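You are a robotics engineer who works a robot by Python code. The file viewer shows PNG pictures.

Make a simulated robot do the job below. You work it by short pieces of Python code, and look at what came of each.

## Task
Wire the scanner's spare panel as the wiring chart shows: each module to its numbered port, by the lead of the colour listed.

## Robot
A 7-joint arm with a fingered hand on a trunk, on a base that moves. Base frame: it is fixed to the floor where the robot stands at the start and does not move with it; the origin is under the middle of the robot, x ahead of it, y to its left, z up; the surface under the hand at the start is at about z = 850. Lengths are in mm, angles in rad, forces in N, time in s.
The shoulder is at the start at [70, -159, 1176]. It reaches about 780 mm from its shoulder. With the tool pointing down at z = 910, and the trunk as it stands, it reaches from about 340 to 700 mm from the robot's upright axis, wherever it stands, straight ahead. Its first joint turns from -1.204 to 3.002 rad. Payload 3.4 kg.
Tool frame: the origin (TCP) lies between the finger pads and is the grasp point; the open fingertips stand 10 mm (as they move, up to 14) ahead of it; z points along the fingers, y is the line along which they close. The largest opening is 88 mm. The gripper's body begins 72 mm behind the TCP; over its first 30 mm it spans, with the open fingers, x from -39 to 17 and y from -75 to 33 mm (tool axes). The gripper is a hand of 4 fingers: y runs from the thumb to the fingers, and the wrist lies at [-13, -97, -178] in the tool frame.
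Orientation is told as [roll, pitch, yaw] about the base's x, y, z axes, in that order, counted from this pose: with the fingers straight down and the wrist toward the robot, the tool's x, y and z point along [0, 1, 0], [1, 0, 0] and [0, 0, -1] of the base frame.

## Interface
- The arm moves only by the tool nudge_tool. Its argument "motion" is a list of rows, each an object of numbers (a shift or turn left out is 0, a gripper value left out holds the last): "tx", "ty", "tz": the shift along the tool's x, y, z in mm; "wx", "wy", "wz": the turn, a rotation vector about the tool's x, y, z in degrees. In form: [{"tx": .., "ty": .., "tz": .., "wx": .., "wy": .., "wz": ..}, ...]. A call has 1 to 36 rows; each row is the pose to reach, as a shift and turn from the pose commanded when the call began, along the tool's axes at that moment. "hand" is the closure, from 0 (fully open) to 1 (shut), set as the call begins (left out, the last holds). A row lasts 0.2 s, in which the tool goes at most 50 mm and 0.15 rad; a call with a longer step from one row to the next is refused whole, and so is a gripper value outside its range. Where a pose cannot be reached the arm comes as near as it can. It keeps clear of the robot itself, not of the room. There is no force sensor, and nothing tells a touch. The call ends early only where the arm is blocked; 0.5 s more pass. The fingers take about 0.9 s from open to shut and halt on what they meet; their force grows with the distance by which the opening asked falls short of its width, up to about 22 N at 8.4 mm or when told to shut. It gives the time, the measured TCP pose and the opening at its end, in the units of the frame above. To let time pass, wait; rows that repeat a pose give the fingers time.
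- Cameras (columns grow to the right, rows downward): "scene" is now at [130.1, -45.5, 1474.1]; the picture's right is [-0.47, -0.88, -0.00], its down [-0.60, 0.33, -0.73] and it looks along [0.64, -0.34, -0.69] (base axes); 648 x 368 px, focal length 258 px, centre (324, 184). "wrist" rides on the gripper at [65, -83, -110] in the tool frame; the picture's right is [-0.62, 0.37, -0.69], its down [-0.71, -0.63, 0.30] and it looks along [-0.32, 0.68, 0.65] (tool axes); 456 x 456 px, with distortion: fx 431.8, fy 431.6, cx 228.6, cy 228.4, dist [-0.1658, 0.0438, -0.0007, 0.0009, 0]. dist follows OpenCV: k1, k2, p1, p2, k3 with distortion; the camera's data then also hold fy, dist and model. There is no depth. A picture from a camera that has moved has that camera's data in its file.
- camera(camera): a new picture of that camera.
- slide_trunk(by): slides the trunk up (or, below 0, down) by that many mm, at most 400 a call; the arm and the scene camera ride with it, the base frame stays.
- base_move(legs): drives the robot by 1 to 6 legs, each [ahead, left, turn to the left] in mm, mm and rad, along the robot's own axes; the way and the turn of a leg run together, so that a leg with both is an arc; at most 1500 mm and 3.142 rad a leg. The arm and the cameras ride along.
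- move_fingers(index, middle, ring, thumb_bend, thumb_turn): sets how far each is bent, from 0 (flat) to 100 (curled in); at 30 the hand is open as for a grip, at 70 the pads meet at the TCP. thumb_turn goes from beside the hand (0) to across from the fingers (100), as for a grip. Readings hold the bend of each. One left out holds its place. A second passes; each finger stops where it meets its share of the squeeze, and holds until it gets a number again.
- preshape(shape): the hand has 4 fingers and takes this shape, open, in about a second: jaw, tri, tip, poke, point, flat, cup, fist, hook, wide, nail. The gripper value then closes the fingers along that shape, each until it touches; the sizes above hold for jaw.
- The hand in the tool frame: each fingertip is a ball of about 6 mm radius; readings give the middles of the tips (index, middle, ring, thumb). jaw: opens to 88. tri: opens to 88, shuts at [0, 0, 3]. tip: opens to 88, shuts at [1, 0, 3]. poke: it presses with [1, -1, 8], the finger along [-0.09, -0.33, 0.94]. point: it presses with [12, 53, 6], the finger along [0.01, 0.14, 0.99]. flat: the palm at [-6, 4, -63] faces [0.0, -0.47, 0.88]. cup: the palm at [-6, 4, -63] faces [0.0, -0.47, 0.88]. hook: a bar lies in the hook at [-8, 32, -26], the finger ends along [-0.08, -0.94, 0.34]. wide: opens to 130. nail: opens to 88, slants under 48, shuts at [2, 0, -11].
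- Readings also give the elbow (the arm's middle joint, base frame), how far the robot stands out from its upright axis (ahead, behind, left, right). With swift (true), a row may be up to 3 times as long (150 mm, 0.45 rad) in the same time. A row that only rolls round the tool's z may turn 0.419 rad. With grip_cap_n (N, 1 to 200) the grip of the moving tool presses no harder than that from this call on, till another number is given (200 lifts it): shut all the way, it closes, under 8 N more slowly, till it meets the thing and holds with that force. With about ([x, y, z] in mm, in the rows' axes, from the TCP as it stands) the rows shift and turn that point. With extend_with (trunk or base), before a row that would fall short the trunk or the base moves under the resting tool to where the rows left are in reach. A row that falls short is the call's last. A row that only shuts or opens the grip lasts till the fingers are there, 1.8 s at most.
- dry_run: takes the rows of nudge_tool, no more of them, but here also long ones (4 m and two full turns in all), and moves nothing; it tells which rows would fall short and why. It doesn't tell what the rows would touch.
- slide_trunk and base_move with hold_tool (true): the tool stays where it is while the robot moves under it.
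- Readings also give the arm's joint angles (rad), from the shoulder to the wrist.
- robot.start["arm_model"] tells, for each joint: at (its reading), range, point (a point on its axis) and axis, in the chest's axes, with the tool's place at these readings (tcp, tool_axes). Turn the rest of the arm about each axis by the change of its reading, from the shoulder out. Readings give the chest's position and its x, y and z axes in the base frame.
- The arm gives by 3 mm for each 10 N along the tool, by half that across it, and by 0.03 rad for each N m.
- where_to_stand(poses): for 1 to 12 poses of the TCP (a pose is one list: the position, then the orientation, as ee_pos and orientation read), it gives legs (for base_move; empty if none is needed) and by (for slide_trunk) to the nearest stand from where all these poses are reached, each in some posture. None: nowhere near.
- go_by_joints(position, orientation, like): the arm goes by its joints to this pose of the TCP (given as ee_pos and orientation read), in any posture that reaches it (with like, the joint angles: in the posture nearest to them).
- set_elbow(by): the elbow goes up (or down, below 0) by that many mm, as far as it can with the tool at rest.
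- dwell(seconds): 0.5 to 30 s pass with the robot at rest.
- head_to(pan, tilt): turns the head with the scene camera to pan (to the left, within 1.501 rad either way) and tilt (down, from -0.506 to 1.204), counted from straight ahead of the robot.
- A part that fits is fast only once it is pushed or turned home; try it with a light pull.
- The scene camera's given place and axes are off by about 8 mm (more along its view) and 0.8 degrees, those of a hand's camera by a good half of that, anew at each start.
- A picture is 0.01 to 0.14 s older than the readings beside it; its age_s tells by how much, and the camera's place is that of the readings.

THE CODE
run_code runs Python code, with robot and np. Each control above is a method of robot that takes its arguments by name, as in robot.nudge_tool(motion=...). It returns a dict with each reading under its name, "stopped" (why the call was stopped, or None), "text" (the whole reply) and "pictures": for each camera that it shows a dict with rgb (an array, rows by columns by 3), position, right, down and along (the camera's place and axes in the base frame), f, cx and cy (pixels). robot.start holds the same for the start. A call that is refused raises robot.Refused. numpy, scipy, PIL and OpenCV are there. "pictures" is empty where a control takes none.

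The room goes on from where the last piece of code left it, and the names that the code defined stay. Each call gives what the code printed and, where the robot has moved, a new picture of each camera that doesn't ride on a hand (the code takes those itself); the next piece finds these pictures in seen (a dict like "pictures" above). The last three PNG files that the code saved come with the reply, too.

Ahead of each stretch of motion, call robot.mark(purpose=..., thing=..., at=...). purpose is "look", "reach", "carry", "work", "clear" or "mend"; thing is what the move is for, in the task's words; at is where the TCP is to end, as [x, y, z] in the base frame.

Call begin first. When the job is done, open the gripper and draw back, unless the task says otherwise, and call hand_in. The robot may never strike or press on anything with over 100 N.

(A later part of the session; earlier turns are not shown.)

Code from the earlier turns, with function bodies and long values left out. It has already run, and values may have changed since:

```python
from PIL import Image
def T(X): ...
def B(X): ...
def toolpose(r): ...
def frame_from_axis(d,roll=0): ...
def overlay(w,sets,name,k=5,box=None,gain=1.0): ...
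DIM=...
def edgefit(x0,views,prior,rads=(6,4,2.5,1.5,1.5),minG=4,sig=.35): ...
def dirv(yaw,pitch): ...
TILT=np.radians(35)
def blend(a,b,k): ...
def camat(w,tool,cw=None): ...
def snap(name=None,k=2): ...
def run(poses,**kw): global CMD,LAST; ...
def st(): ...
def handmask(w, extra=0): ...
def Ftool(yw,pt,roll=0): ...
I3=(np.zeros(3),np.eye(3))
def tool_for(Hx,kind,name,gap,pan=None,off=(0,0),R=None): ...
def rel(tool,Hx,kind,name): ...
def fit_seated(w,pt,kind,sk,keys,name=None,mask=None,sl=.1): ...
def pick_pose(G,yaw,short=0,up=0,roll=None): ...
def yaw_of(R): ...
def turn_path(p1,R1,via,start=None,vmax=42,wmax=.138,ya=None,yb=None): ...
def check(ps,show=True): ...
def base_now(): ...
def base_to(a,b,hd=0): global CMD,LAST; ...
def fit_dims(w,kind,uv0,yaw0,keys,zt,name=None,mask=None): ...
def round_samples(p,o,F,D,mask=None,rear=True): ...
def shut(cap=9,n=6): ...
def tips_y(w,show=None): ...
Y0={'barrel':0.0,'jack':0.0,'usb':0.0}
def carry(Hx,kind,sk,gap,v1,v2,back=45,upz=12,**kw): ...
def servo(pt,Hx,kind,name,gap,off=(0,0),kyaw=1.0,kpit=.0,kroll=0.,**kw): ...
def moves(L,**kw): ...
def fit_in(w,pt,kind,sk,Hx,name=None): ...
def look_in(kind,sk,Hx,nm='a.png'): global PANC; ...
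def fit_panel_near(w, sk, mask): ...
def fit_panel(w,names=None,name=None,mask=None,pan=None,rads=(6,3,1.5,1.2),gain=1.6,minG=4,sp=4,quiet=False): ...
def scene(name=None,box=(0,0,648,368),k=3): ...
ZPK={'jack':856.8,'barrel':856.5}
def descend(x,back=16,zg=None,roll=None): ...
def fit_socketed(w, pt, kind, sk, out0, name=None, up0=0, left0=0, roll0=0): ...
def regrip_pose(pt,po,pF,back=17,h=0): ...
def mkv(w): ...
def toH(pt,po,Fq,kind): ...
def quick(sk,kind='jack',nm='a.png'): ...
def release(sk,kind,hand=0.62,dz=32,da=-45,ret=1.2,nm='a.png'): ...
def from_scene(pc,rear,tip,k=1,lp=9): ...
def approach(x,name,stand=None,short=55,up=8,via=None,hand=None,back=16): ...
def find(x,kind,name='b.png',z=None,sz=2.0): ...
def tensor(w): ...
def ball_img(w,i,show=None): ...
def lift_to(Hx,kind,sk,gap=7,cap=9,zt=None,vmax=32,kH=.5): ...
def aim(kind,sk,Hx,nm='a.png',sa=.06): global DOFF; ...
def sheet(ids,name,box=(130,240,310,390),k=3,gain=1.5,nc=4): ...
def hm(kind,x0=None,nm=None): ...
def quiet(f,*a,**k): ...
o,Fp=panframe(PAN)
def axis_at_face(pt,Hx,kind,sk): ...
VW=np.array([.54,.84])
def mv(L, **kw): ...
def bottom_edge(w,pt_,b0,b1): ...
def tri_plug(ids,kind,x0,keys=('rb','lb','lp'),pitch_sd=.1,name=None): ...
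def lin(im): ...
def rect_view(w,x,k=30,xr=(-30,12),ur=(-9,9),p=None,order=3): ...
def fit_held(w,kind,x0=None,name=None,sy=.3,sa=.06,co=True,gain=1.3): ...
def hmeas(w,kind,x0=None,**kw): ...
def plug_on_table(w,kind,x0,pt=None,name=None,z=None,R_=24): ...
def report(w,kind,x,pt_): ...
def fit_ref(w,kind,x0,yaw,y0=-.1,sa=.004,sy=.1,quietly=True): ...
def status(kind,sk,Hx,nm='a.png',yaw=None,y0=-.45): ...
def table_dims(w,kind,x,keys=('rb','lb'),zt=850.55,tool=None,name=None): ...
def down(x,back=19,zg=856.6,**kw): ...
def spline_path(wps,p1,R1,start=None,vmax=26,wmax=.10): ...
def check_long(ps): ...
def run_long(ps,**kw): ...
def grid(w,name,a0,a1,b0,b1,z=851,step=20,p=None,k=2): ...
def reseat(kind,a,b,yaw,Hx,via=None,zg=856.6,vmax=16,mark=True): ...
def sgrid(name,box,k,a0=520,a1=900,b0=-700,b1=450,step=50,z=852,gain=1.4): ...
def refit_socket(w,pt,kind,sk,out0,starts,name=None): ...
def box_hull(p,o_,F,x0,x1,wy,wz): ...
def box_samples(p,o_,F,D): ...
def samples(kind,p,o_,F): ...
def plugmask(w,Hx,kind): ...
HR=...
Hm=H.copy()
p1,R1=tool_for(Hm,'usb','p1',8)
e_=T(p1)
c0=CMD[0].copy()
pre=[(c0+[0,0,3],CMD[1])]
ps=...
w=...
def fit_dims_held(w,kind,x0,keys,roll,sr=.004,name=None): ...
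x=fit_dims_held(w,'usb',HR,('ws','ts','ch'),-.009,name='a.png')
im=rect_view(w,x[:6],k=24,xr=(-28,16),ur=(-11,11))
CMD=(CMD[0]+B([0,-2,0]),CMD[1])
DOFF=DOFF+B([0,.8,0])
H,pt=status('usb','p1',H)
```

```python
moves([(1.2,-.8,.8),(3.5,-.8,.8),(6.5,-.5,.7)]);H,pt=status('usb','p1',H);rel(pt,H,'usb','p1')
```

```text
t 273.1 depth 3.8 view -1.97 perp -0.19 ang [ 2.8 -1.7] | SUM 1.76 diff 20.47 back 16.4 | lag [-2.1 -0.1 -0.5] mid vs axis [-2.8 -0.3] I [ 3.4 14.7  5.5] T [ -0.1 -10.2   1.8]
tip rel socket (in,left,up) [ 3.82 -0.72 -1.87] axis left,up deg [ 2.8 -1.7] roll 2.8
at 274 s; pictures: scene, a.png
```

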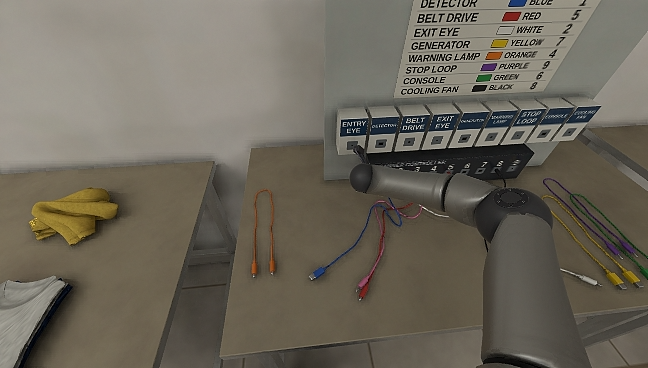

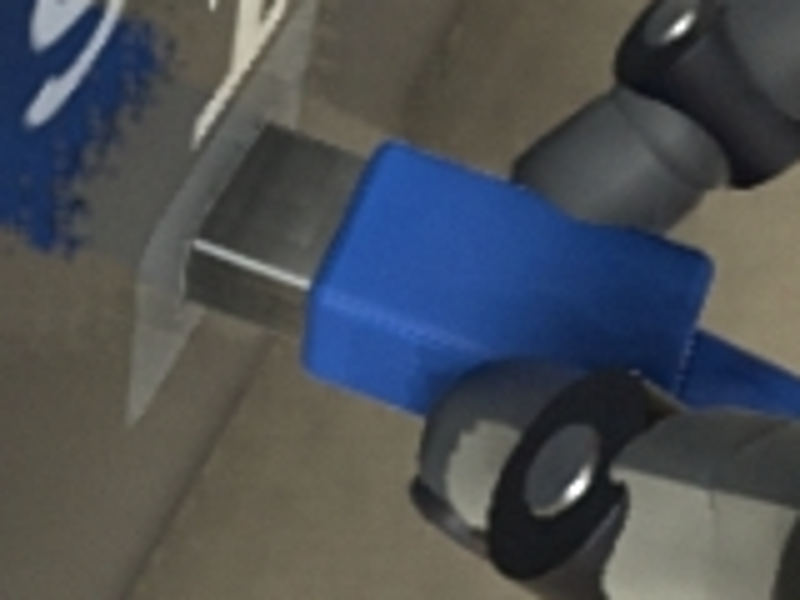

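```python
moves([(1,1.2,0),(3,1.7,0),(5,2.1,0)]);H,pt=status('usb','p1',H);rel(pt,H,'usb','p1')
```

```text
t 274.6 depth 5.7 view -0.94 perp -0.26 ang [-2.6 -2.6] | SUM 1.94 diff 19.48 back 15.7 | lag [-2.4  0.2  1.7] mid vs axis [0.7 1.8] I [ 0.3 13.2  3.3] T [ -0.6 -10.7   1.4]
tip rel socket (in,left,up) [ 5.7  -0.56 -1.18] axis left,up deg [-2.6 -2.6] roll -0.4
at 275 s; pictures: scene, a.png
```

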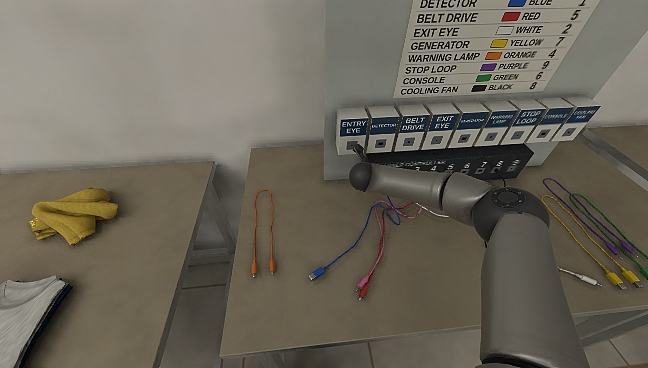

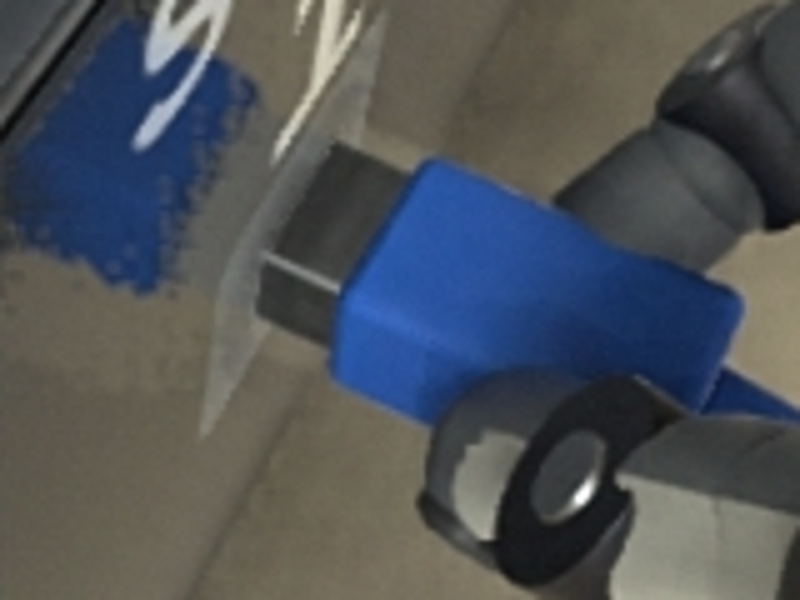

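```python
moves([(2,-.3,-1.1),(4.5,.2,-1.6),(7,.7,-2.0)]);H,pt=status('usb','p1',H);rel(pt,H,'usb','p1')
```

```text
t 275.5 depth 8.2 view -1.33 perp -0.94 ang [-1.9  0.1] | SUM 1.91 diff 18.93 back 15.3 | lag [-6.3 -0.6  1.4] mid vs axis [ 0.3 -0.5] I [ 0.3 13.2  3.3] T [ -1.  -10.1   1.2]
tip rel socket (in,left,up) [ 8.2  -0.22 -1.62] axis left,up deg [-1.9  0.1] roll 0.3
at 276 s; pictures: scene, a.png
```

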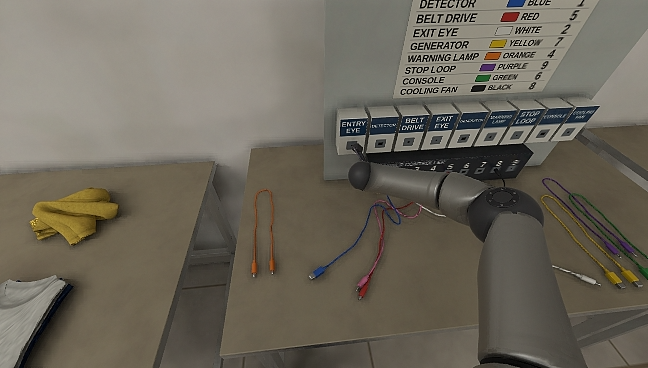

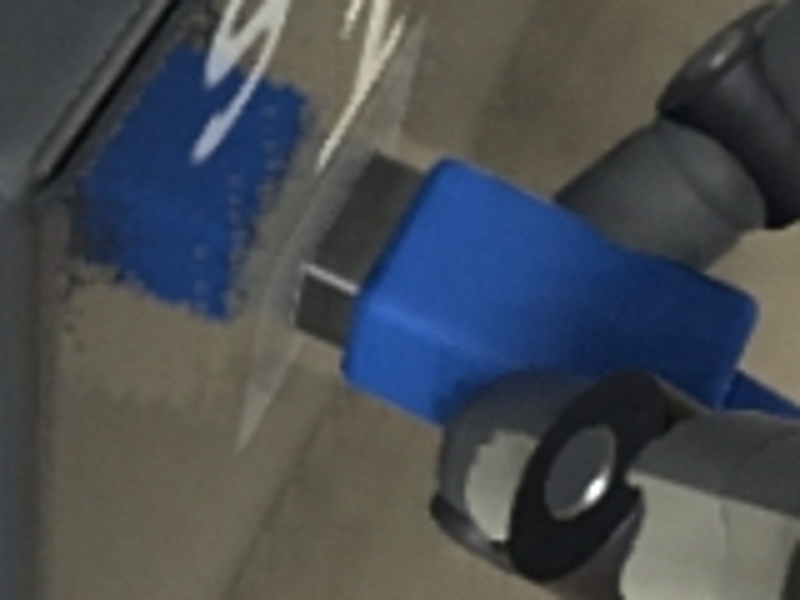

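```python
moves([(1.2,-.2,.6),(2.6,.1,.6)]);H,pt=status('usb','p1',H);rel(pt,H,'usb','p1')
```

```text
t 276.4 depth 12.1 view -0.75 perp -1.23 ang [-1.3  0.1] | SUM 1.97 diff 18.74 back 15.4 | lag [-5.  -0.3  1.2] mid vs axis [ 0.6 -0. ] I [ 0.3 13.2  3.3] T [-1.2 -9.8  1. ]
tip rel socket (in,left,up) [12.11  0.34 -1.28] axis left,up deg [-1.3  0.1] roll -0.6
at 276 s; pictures: scene, a.png
```

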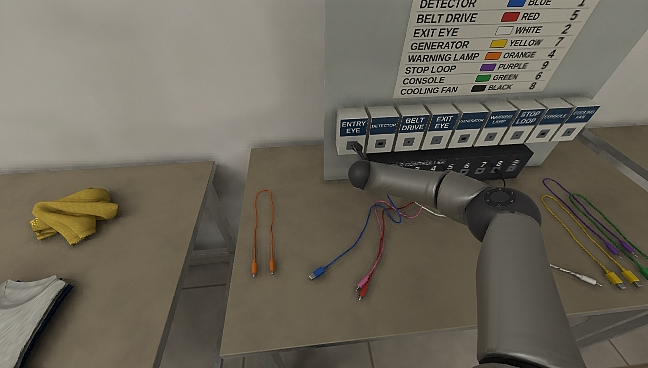

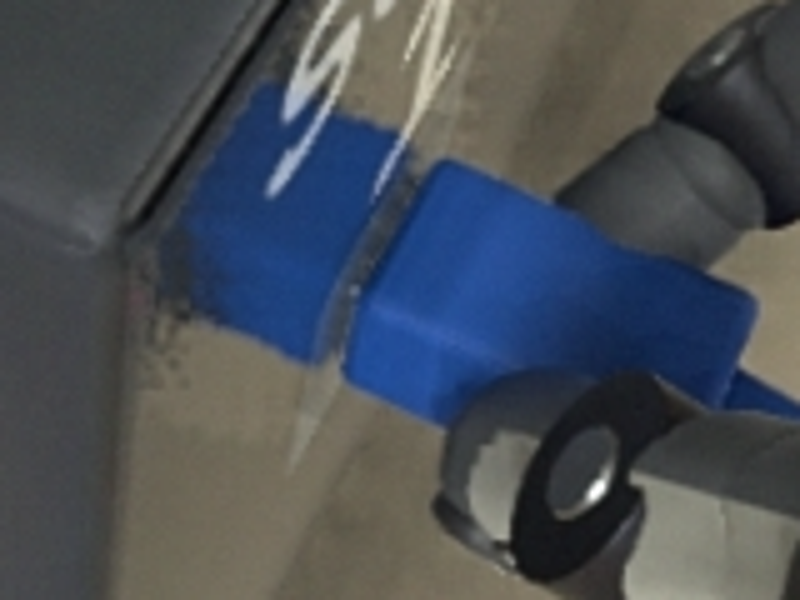

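```python
moves([(1.2,-.3,.4),(2.4,-.3,.5)]);H,pt=status('usb','p1',H)
```

```text
t 277.0 depth 12.5 view -0.33 perp -1.18 ang [-1.2 -1. ] | SUM 1.83 diff 19.13 back 15.2 | lag [-6.7  0.1  1.4] mid vs axis [0.9 0.6] I [ 0.3 13.3  3.3] T [ -1.3 -10.2   0.9]
at 277 s; pictures: scene, a.png
```

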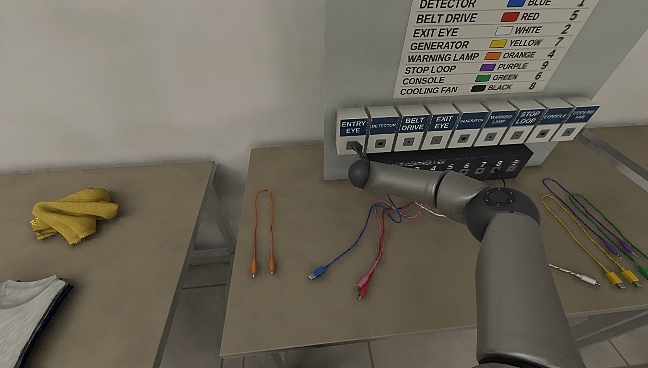

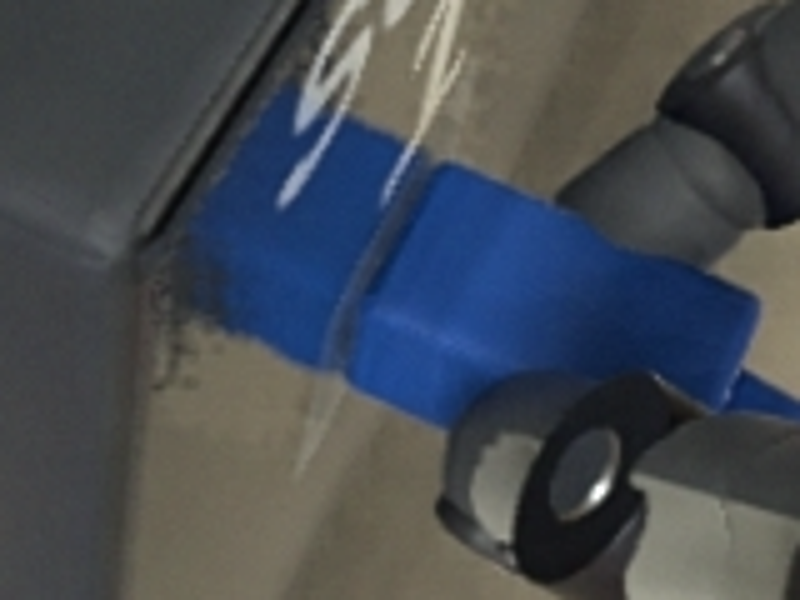

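```python
moves([(0,-1.5,0)]);H,pt=status('usb','p1',H,nm='b.png')
robot.mark(purpose='work',thing='light pull on the blue plug',at=(CMD[0]+Fp@[-10,-1.5,1]).tolist())
moves([(-5,-.8,.5),(-10.5,-1.5,1)]);H,pt=status('usb','p1',H)
```

```text
t 277.5 depth 12.5 view -0.45 perp -0.97 ang [-0.5 -1.5] | SUM 2.03 diff 18.96 back 15.1 | lag [-6.4  1.2  1.6] mid vs axis [0.4 0.9] I [ 0.3 13.2  3.3] T [ -1.6 -10.    0.7]
t 278.5 depth 12.6 view -0.87 perp -0.73 ang [2.1 5.2] | SUM 2.39 diff 18.41 back 16.6 | lag [ 1.4  1.6 -0.7] mid vs axis [-0.5 -0.5] I [ 0.4 12.7  3.4] T [ 0.3 -9.9  2.1]
at 279 s; pictures: scene, b.png, a.png
```

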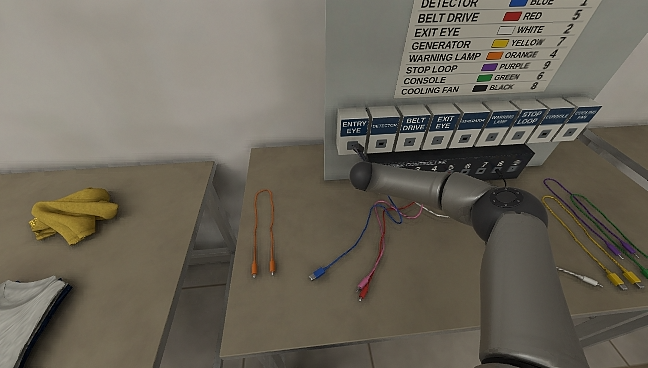

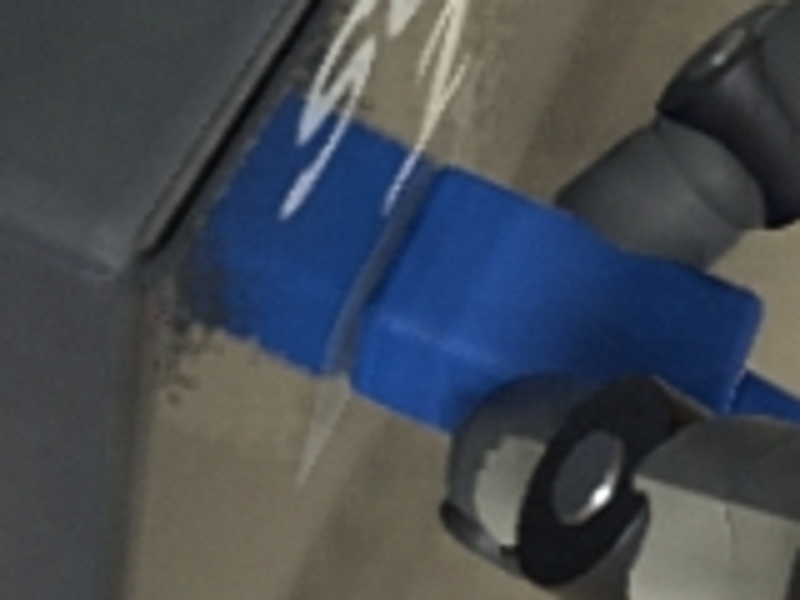

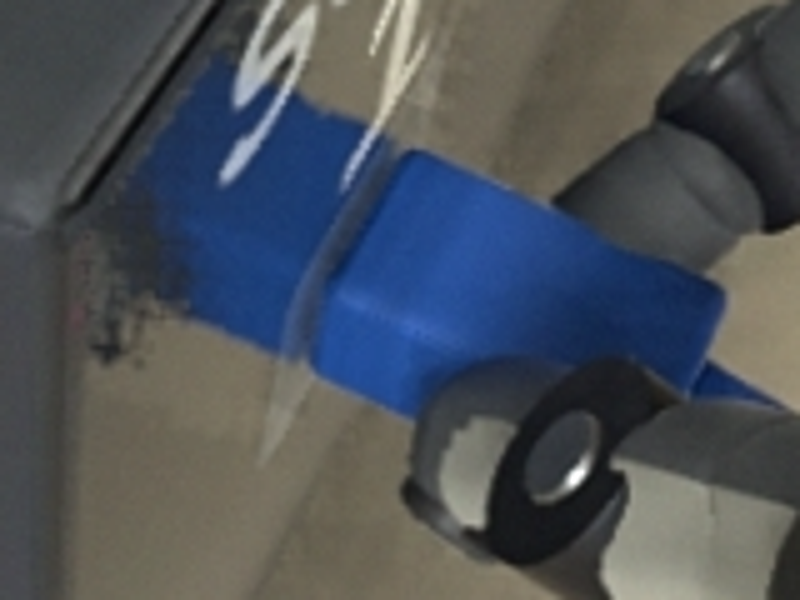

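```python
w,pt=release('p1','usb',hand=0.68,ret=1.8)
pc=sgrid('c.png',(230,150,520,340),4,a0=500)
```

```text
t 280.3 cmd [842.3  47.7 935.4] ee-cmd [-0.8  0.9  0.5] [-0.003  0.001 -0.004] gap 30.7 tips [-0.4, 18.9, 3.3] [0.1, -20.9, 2.3] q [ 1.74  0.73  1.07  1.61  0.85  1.46 -0.27]
panel p1 p9 tool corr [0.06 1.6  0.75] [-0.002  0.    -0.001] sd [0.13 0.14 0.28] n,med (327, 0.07)
socketed out 0.5 axis left,up [-1.8 -2.8] sd [0.7 1.2] off [ 0.12 -0.09  0.07] 60 0.2
at 280 s; pictures: scene, a.png, c.png
```

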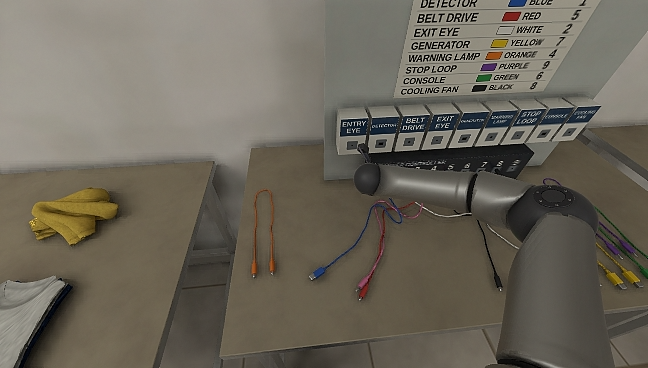

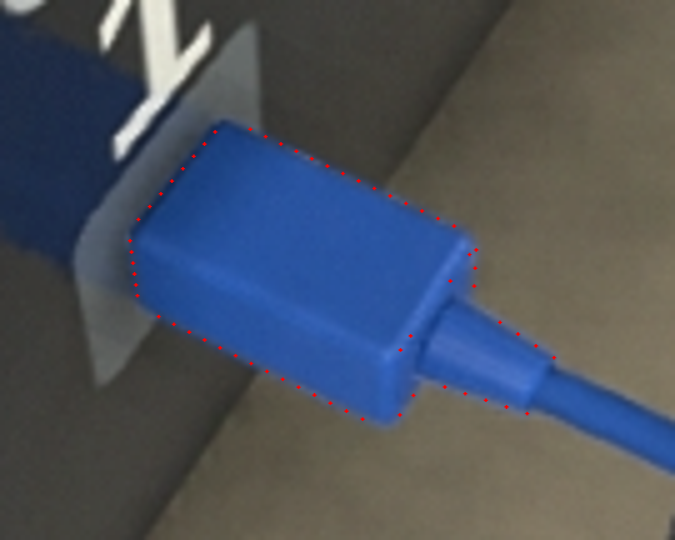

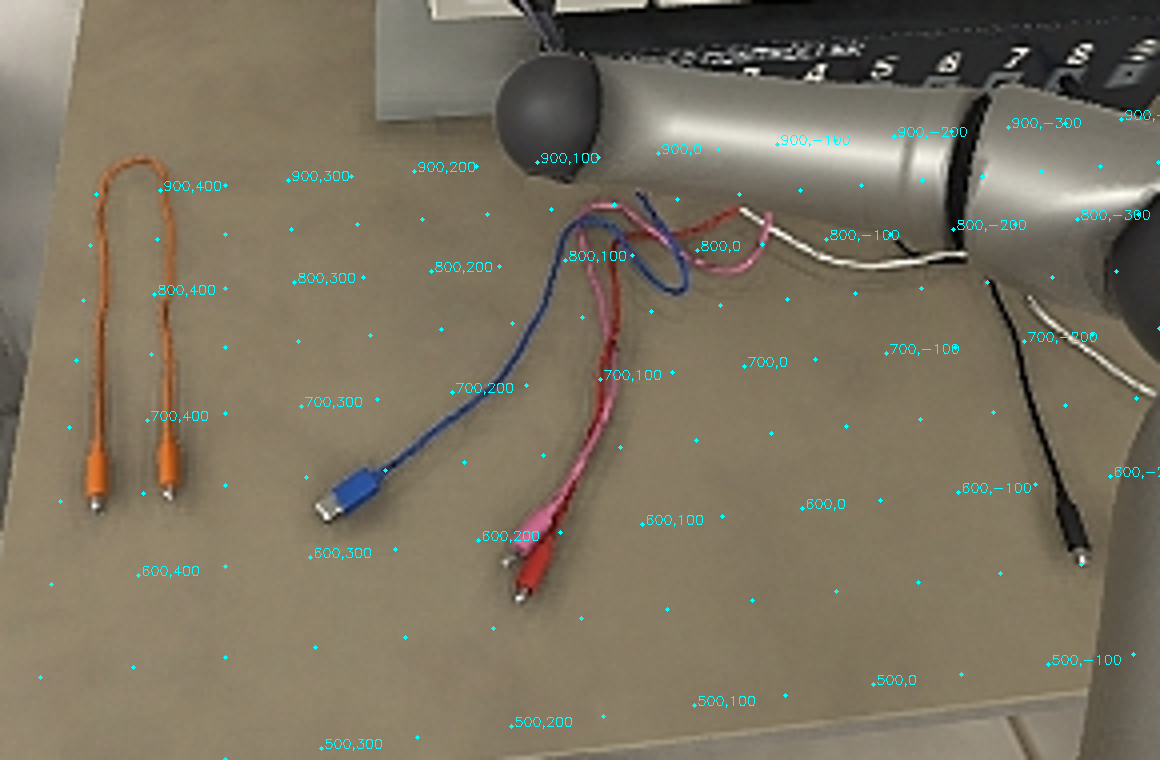

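```python
DIM['orange']=dict(DIM['red']);Y0['orange']=0;ZPK['orange']=856.4
x=from_scene(pc,(920+97,600+452),(920+97,600+511),k=4,lp=9.1);BK=19
ok=approach(x,'orange plug for port 4',back=19,short=50,up=8,hand=0.72,via=[(790,90,975),(735,400,965)])
if ok: w=snap('b.png');x,med=plug_on_table(w,'orange',x,name='a.png');x,D,med=table_dims(w,'orange',x)
```

```text
scene: front [649.7 427.7 856.5] yaw 185 len 39
wrist max a 819.0
26 rows; every row is in reach | model end q [ 1.3  -0.31  2.24  0.19  1.58  1.68 -2.97] margin 0.03
t 287.2 cmd [698.8 434.7 907.7] ee-cmd [0.1 2.4 1.7] [0.001 0.005 0.001] gap 22.6 tips [1.0, 17.8, 2.7] [-0.4, -18.9, 3.3] q [ 1.5  -0.27  0.84  0.34 -0.12 -1.54 -1.03]
plug [650.  422.4 856.8] yaw,pitch [183.7   0.8] n 70 med 0.27
table fit [650.1 422.6] 183.2 {'rb': np.float64(6.01), 'lb': np.float64(25.59)} 69 0.12
at 287 s; pictures: scene, b.png, a.png
```

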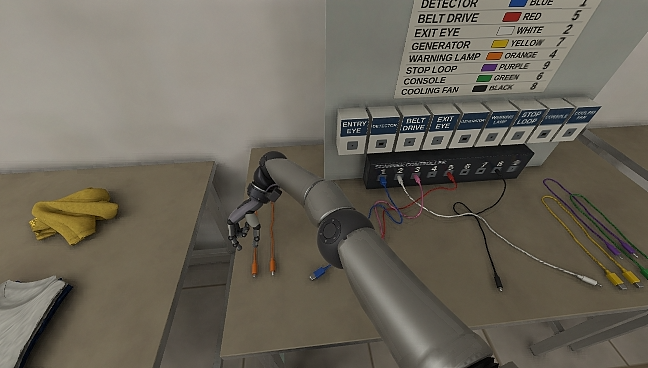

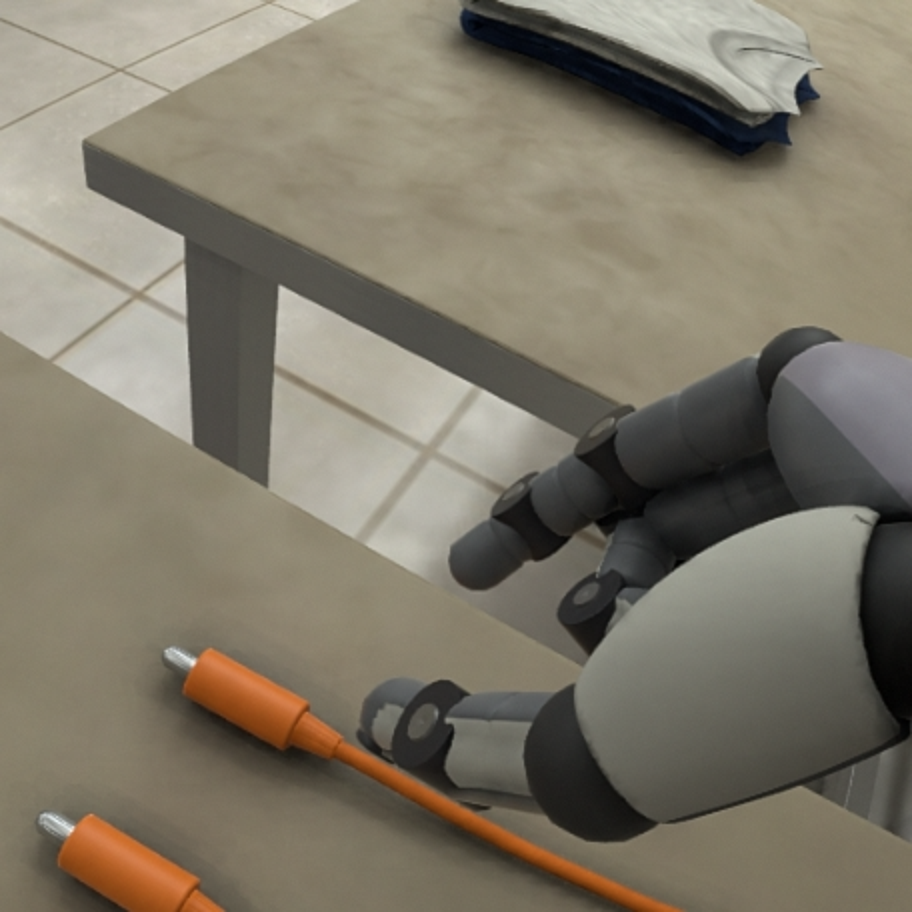

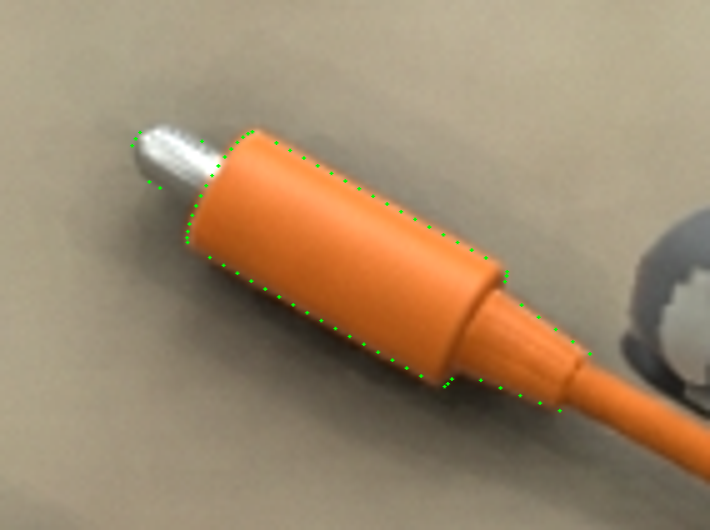

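```python
DIM['orange'].update(rb=6.0,lb=25.6); ZPK['orange']=856.55
import inspect
print(DIM); print(x, BK, DOFF)
w=snap('w.png')
```

```text
{'barrel': {'rb': 5.8, 'lb': 25.9, 'rp': 2.72, 'lp': 9.05782967032967, 'rs0': 3.7617216117216112, 'rs1': 2.5144139194139195, 'ls': 11}, 'jack': {'rb': 6.0, 'lb': 25.65, 'rp': 1.75, 'lp': 14.2, 'rs0': 4.16, 'rs1': 2.82, 'ls': 11, 'pinw': 0.15}, 'red': {'rb': 5.85, 'lb': 26.0, 'rp': 2.72, 'lp': 9.1, 'rs0': 4.05, 'rs1': 2.66, 'ls': 11}, 'pink': {'rb': 5.98, 'lb': 25.7, 'rp': 1.75, 'lp': 14.2, 'rs0': 4.16, 'rs1': 2.82, 'ls': 11, 'pinw': 0.15}, 'usb': {'wb': 7.56, 'tb': 5.67, 'lb': 25.77, 'rr': 1.2, 'ws': 5.99, 'ts': 3.74, 'lp': 12.9, 'ch': 1.56, 'rs0': 3.9, 'rs1': 2.45, 'ls': 11.0}, 'orange': {'rb': 6.0, 'lb': 25.6, 'rp': 2.72, 'lp': 9.1, 'rs0': 4.05, 'rs1': 2.66, 'ls': 11}}
[650.124 422.586 856.56    3.197   0.   ] 19 [0.43  0.428 0.679]
at 287 s; pictures: w.png
```

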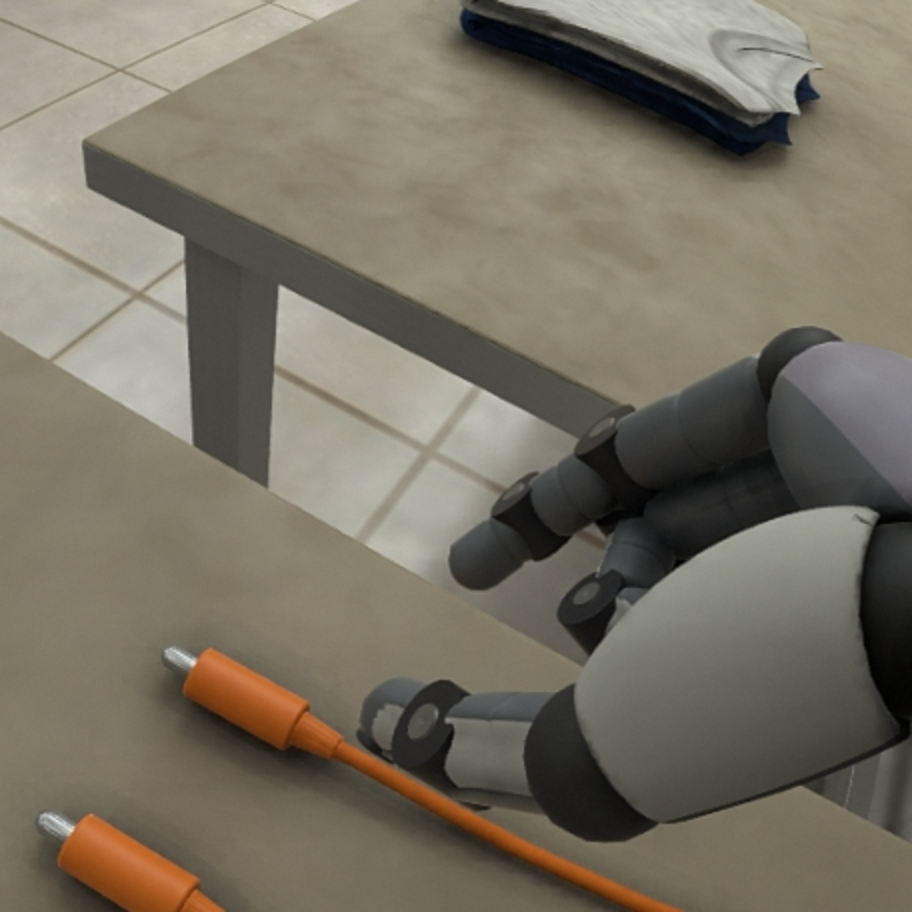

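```python
down(x,back=19,zg=856.6)
w=snap();x2,med=plug_on_table(w,'orange',x,name='a.png',R_=10)
a_,b_=tips_y(w);pt=w['tool'];Fq=frame_from_axis(dirv(x2[3],0))
print('I',Fq.T@(T(pt[0]+pt[1]@a_)-x2[:3]),'T',Fq.T@(T(pt[0]+pt[1]@b_)-x2[:3]))
```

```text
t 288.7 cmd [670.9 424.6 858.9] ee-cmd [-0.7  1.   0.9] [-0.002  0.001  0.001] gap 22.6 tips [1.0, 17.8, 2.7] [-0.4, -18.9, 3.3] q [ 1.56 -0.1   0.83  0.78 -0.12 -1.23 -1.05]
plug [650.2 422.6 856.3] yaw,pitch [182.9  -0. ] n 66 med 0.13
I [-17.82  -18.974  -0.498] T [-19.406  18.29    2.421]
at 289 s; pictures: scene, a.png
```

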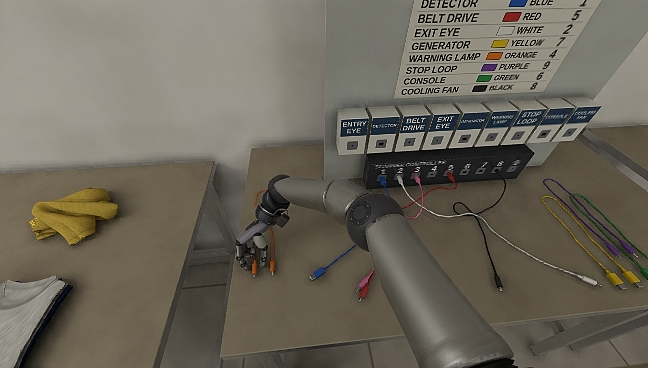

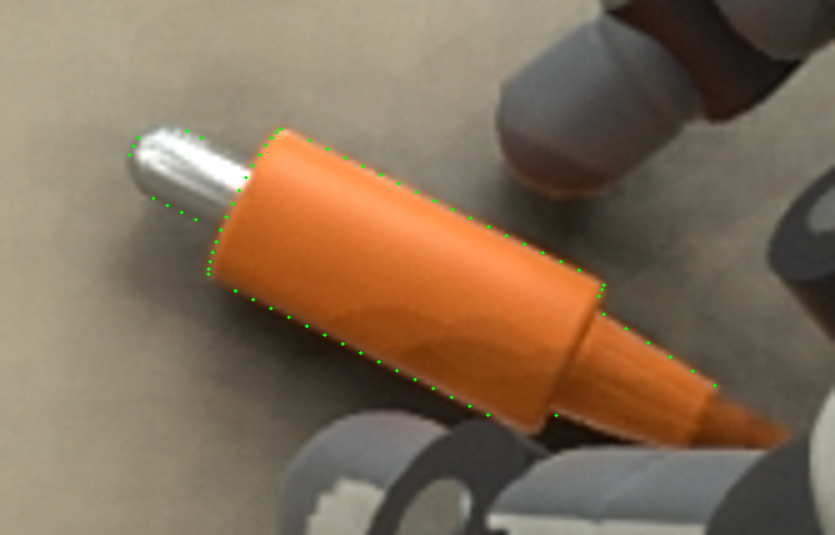

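```python
shut(8,6);H=hm('orange',None,'a.png')
```

```text
t 290.8 cmd [670.9 424.6 858.9] ee-cmd [-0.5  1.   0.8] [ 0.001 -0.003  0.003] gap 6.4 tips [1.2, 10.3, 4.7] [0.1, -10.5, 2.8] q [ 1.56 -0.1   0.83  0.78 -0.12 -1.23 -1.05]
uI 9.63 uT -7.12 SUM 2.51 diff 16.74 mid [-18.7  -0.4   1.7] ang [-0.5  1.8] I [ 1.  10.2  3.8] T [  0.1 -10.3   2. ]
at 291 s; pictures: scene, a.png
```

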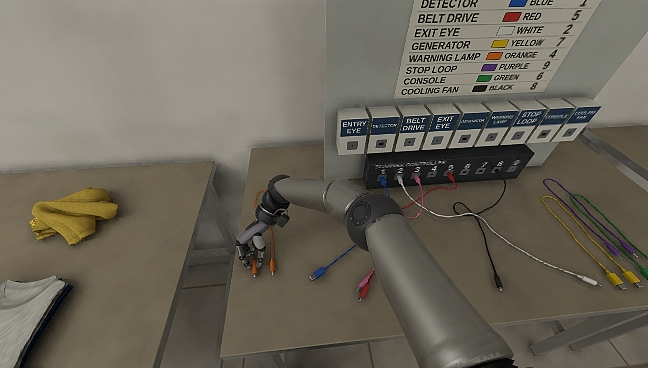

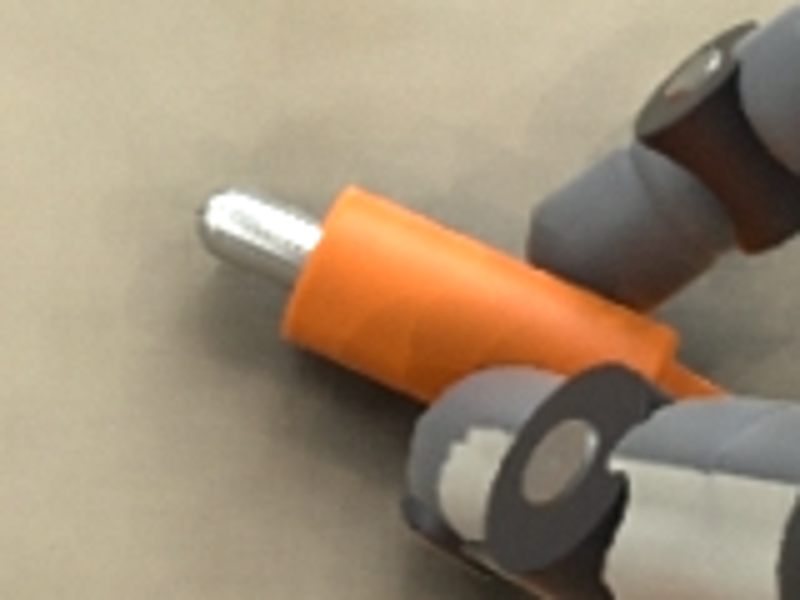

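```python
pc=sgrid('s.png',(200,120,648,340),3,a0=500)
p1,R1=pick_pose(np.array([725,-90,895.]),0.0)
ps=spline_path([(662,428,880,178),(685,445,900,150),(730,420,902,100),(760,300,905,50),(745,120,905,15)],p1,R1,CMD,vmax=20,wmax=.09)
check_long(ps)
```

```text
48 rows; every row is in reach
at 291 s; pictures: scene, s.png
```

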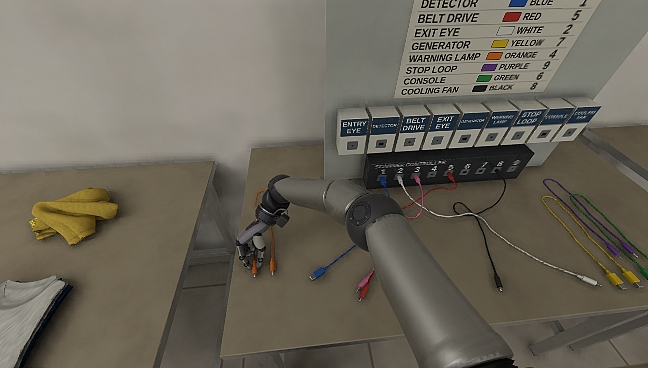

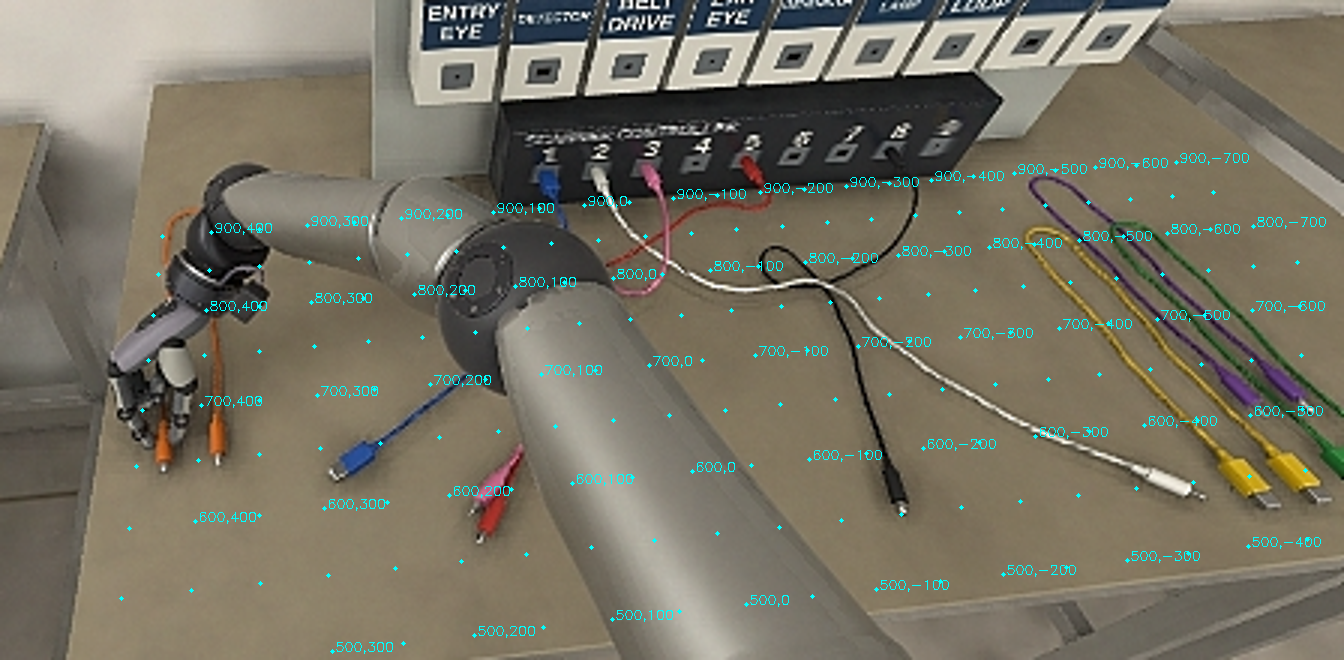

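```python
pg,_=tool_for(H,'orange','p4',12)
robot.mark(purpose='carry',thing='orange lead plug to port 4',at=pg.tolist())
k=28
print([ (T(p_).round().tolist(),round(np.degrees(yaw_of(R_)))) for p_,R_ in ps[::4]])
run(ps[:k]);st();H=hm('orange',H,'a.png')
```

```text
[([667.0, 426.0, 867.0], 182), ([673.0, 440.0, 896.0], 163), ([692.0, 444.0, 901.0], 142), ([711.0, 436.0, 901.0], 122), ([729.0, 421.0, 902.0], 101), ([744.0, 390.0, 903.0], 81), ([757.0, 335.0, 905.0], 60), ([759.0, 263.0, 905.0], 40), ([751.0, 184.0, 905.0], 24), ([744.0, 105.0, 905.0], 13), ([736.0, 26.0, 903.0], 6), ([727.0, -52.0, 899.0], 1)]
t 297.0 cmd [759.6 282.4 905. ] ee-cmd [0.5 1.2 1.4] [ 0.002 -0.001 -0.002] gap 5.9 tips [1.2, 10.3, 4.7] [0.1, -10.5, 2.8] q [2.08 0.24 0.63 1.99 0.76 0.96 0.03]
uI 9.94 uT -6.51 SUM 3.43 diff 16.45 mid [-18.9   0.2   3.5] ang [-2.3 -3.2] I [ 0.9 10.1  3.8] T [  0.2 -10.    2. ]
at 297 s; pictures: scene, a.png
```

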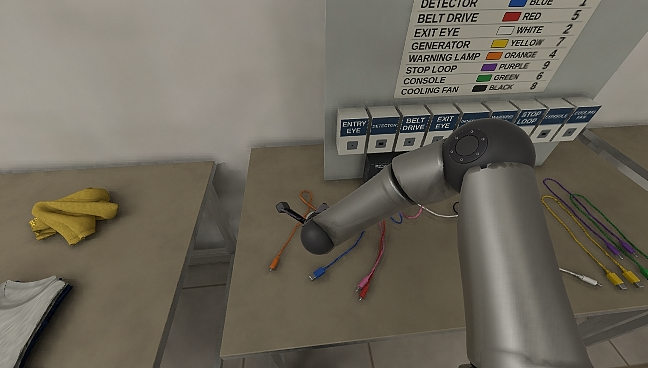

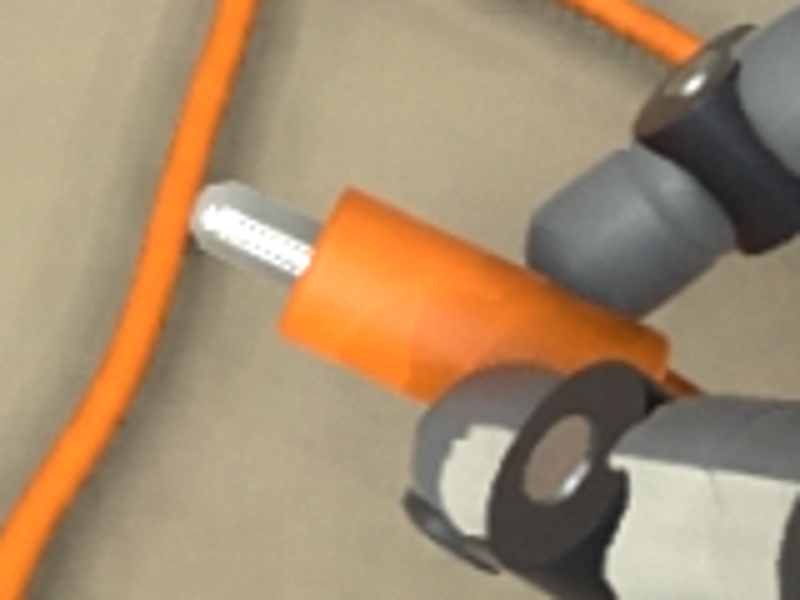

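```python
pc=sgrid('s.png',(220,130,480,320),5,a0=500)
w=snap('w.png')
```

```text
at 297 s; pictures: s.png, w.png
```

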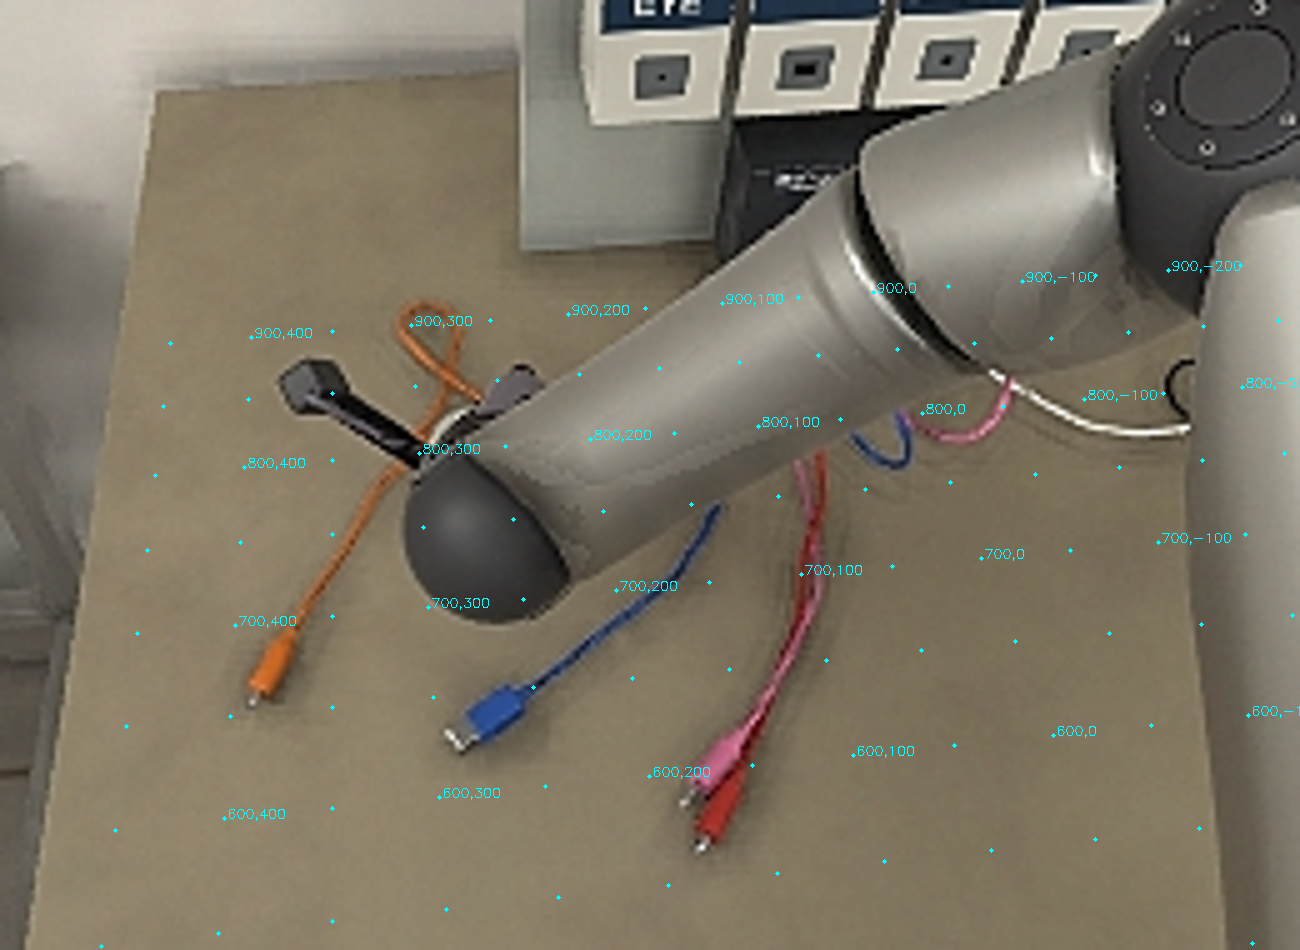

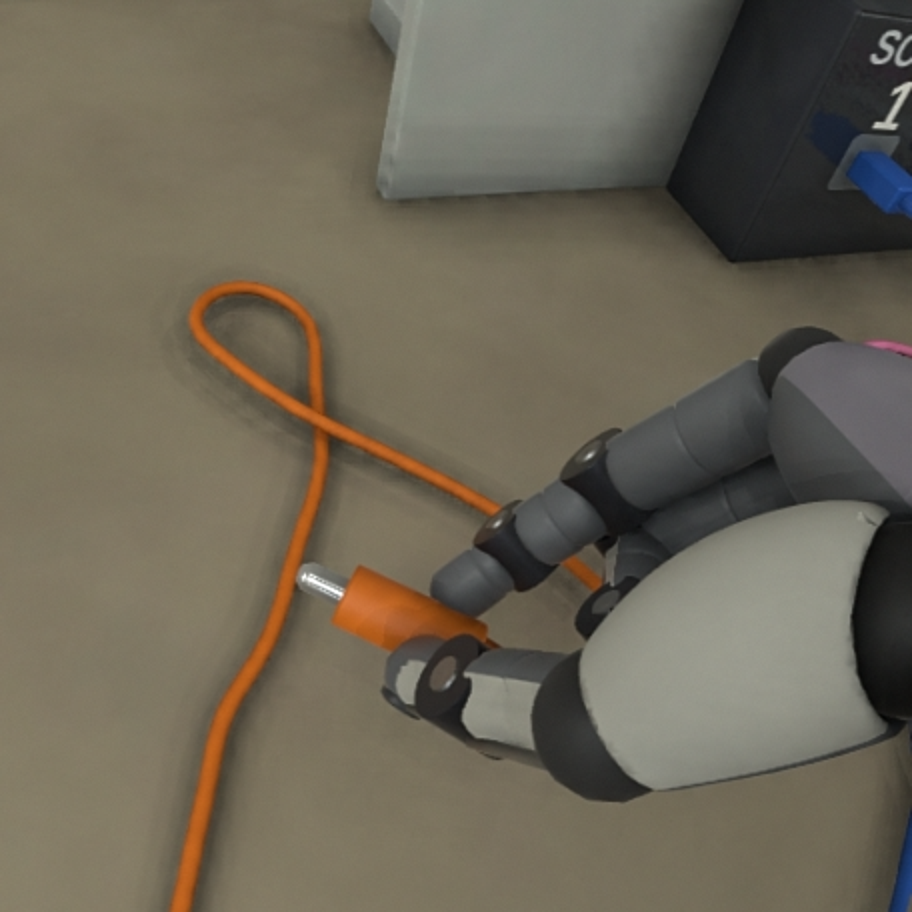

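```python
run(ps[k:]);st();H=hm('orange',H,'a.png');pc=sgrid('s.png',(220,130,560,320),4,a0=500)
```

```text
t 301.6 cmd [723.1 -90.8 897.3] ee-cmd [-1.4  1.8  1.3] [-0.003  0.003 -0.   ] gap 0.1 tips [2.8, 3.8, 3.1] [-1.4, -3.6, 1.6] q [2.4  0.89 0.04 2.   0.72 0.97 0.05]
uI 4.24 uT 0.68 SUM 4.92 diff 3.57 mid [-18.1  -0.1   4.5] ang [-3.2 -0.8] I [1.6 2.2 4.2] T [-0.3 -2.5  1.7]
at 302 s; pictures: scene, a.png, s.png
```

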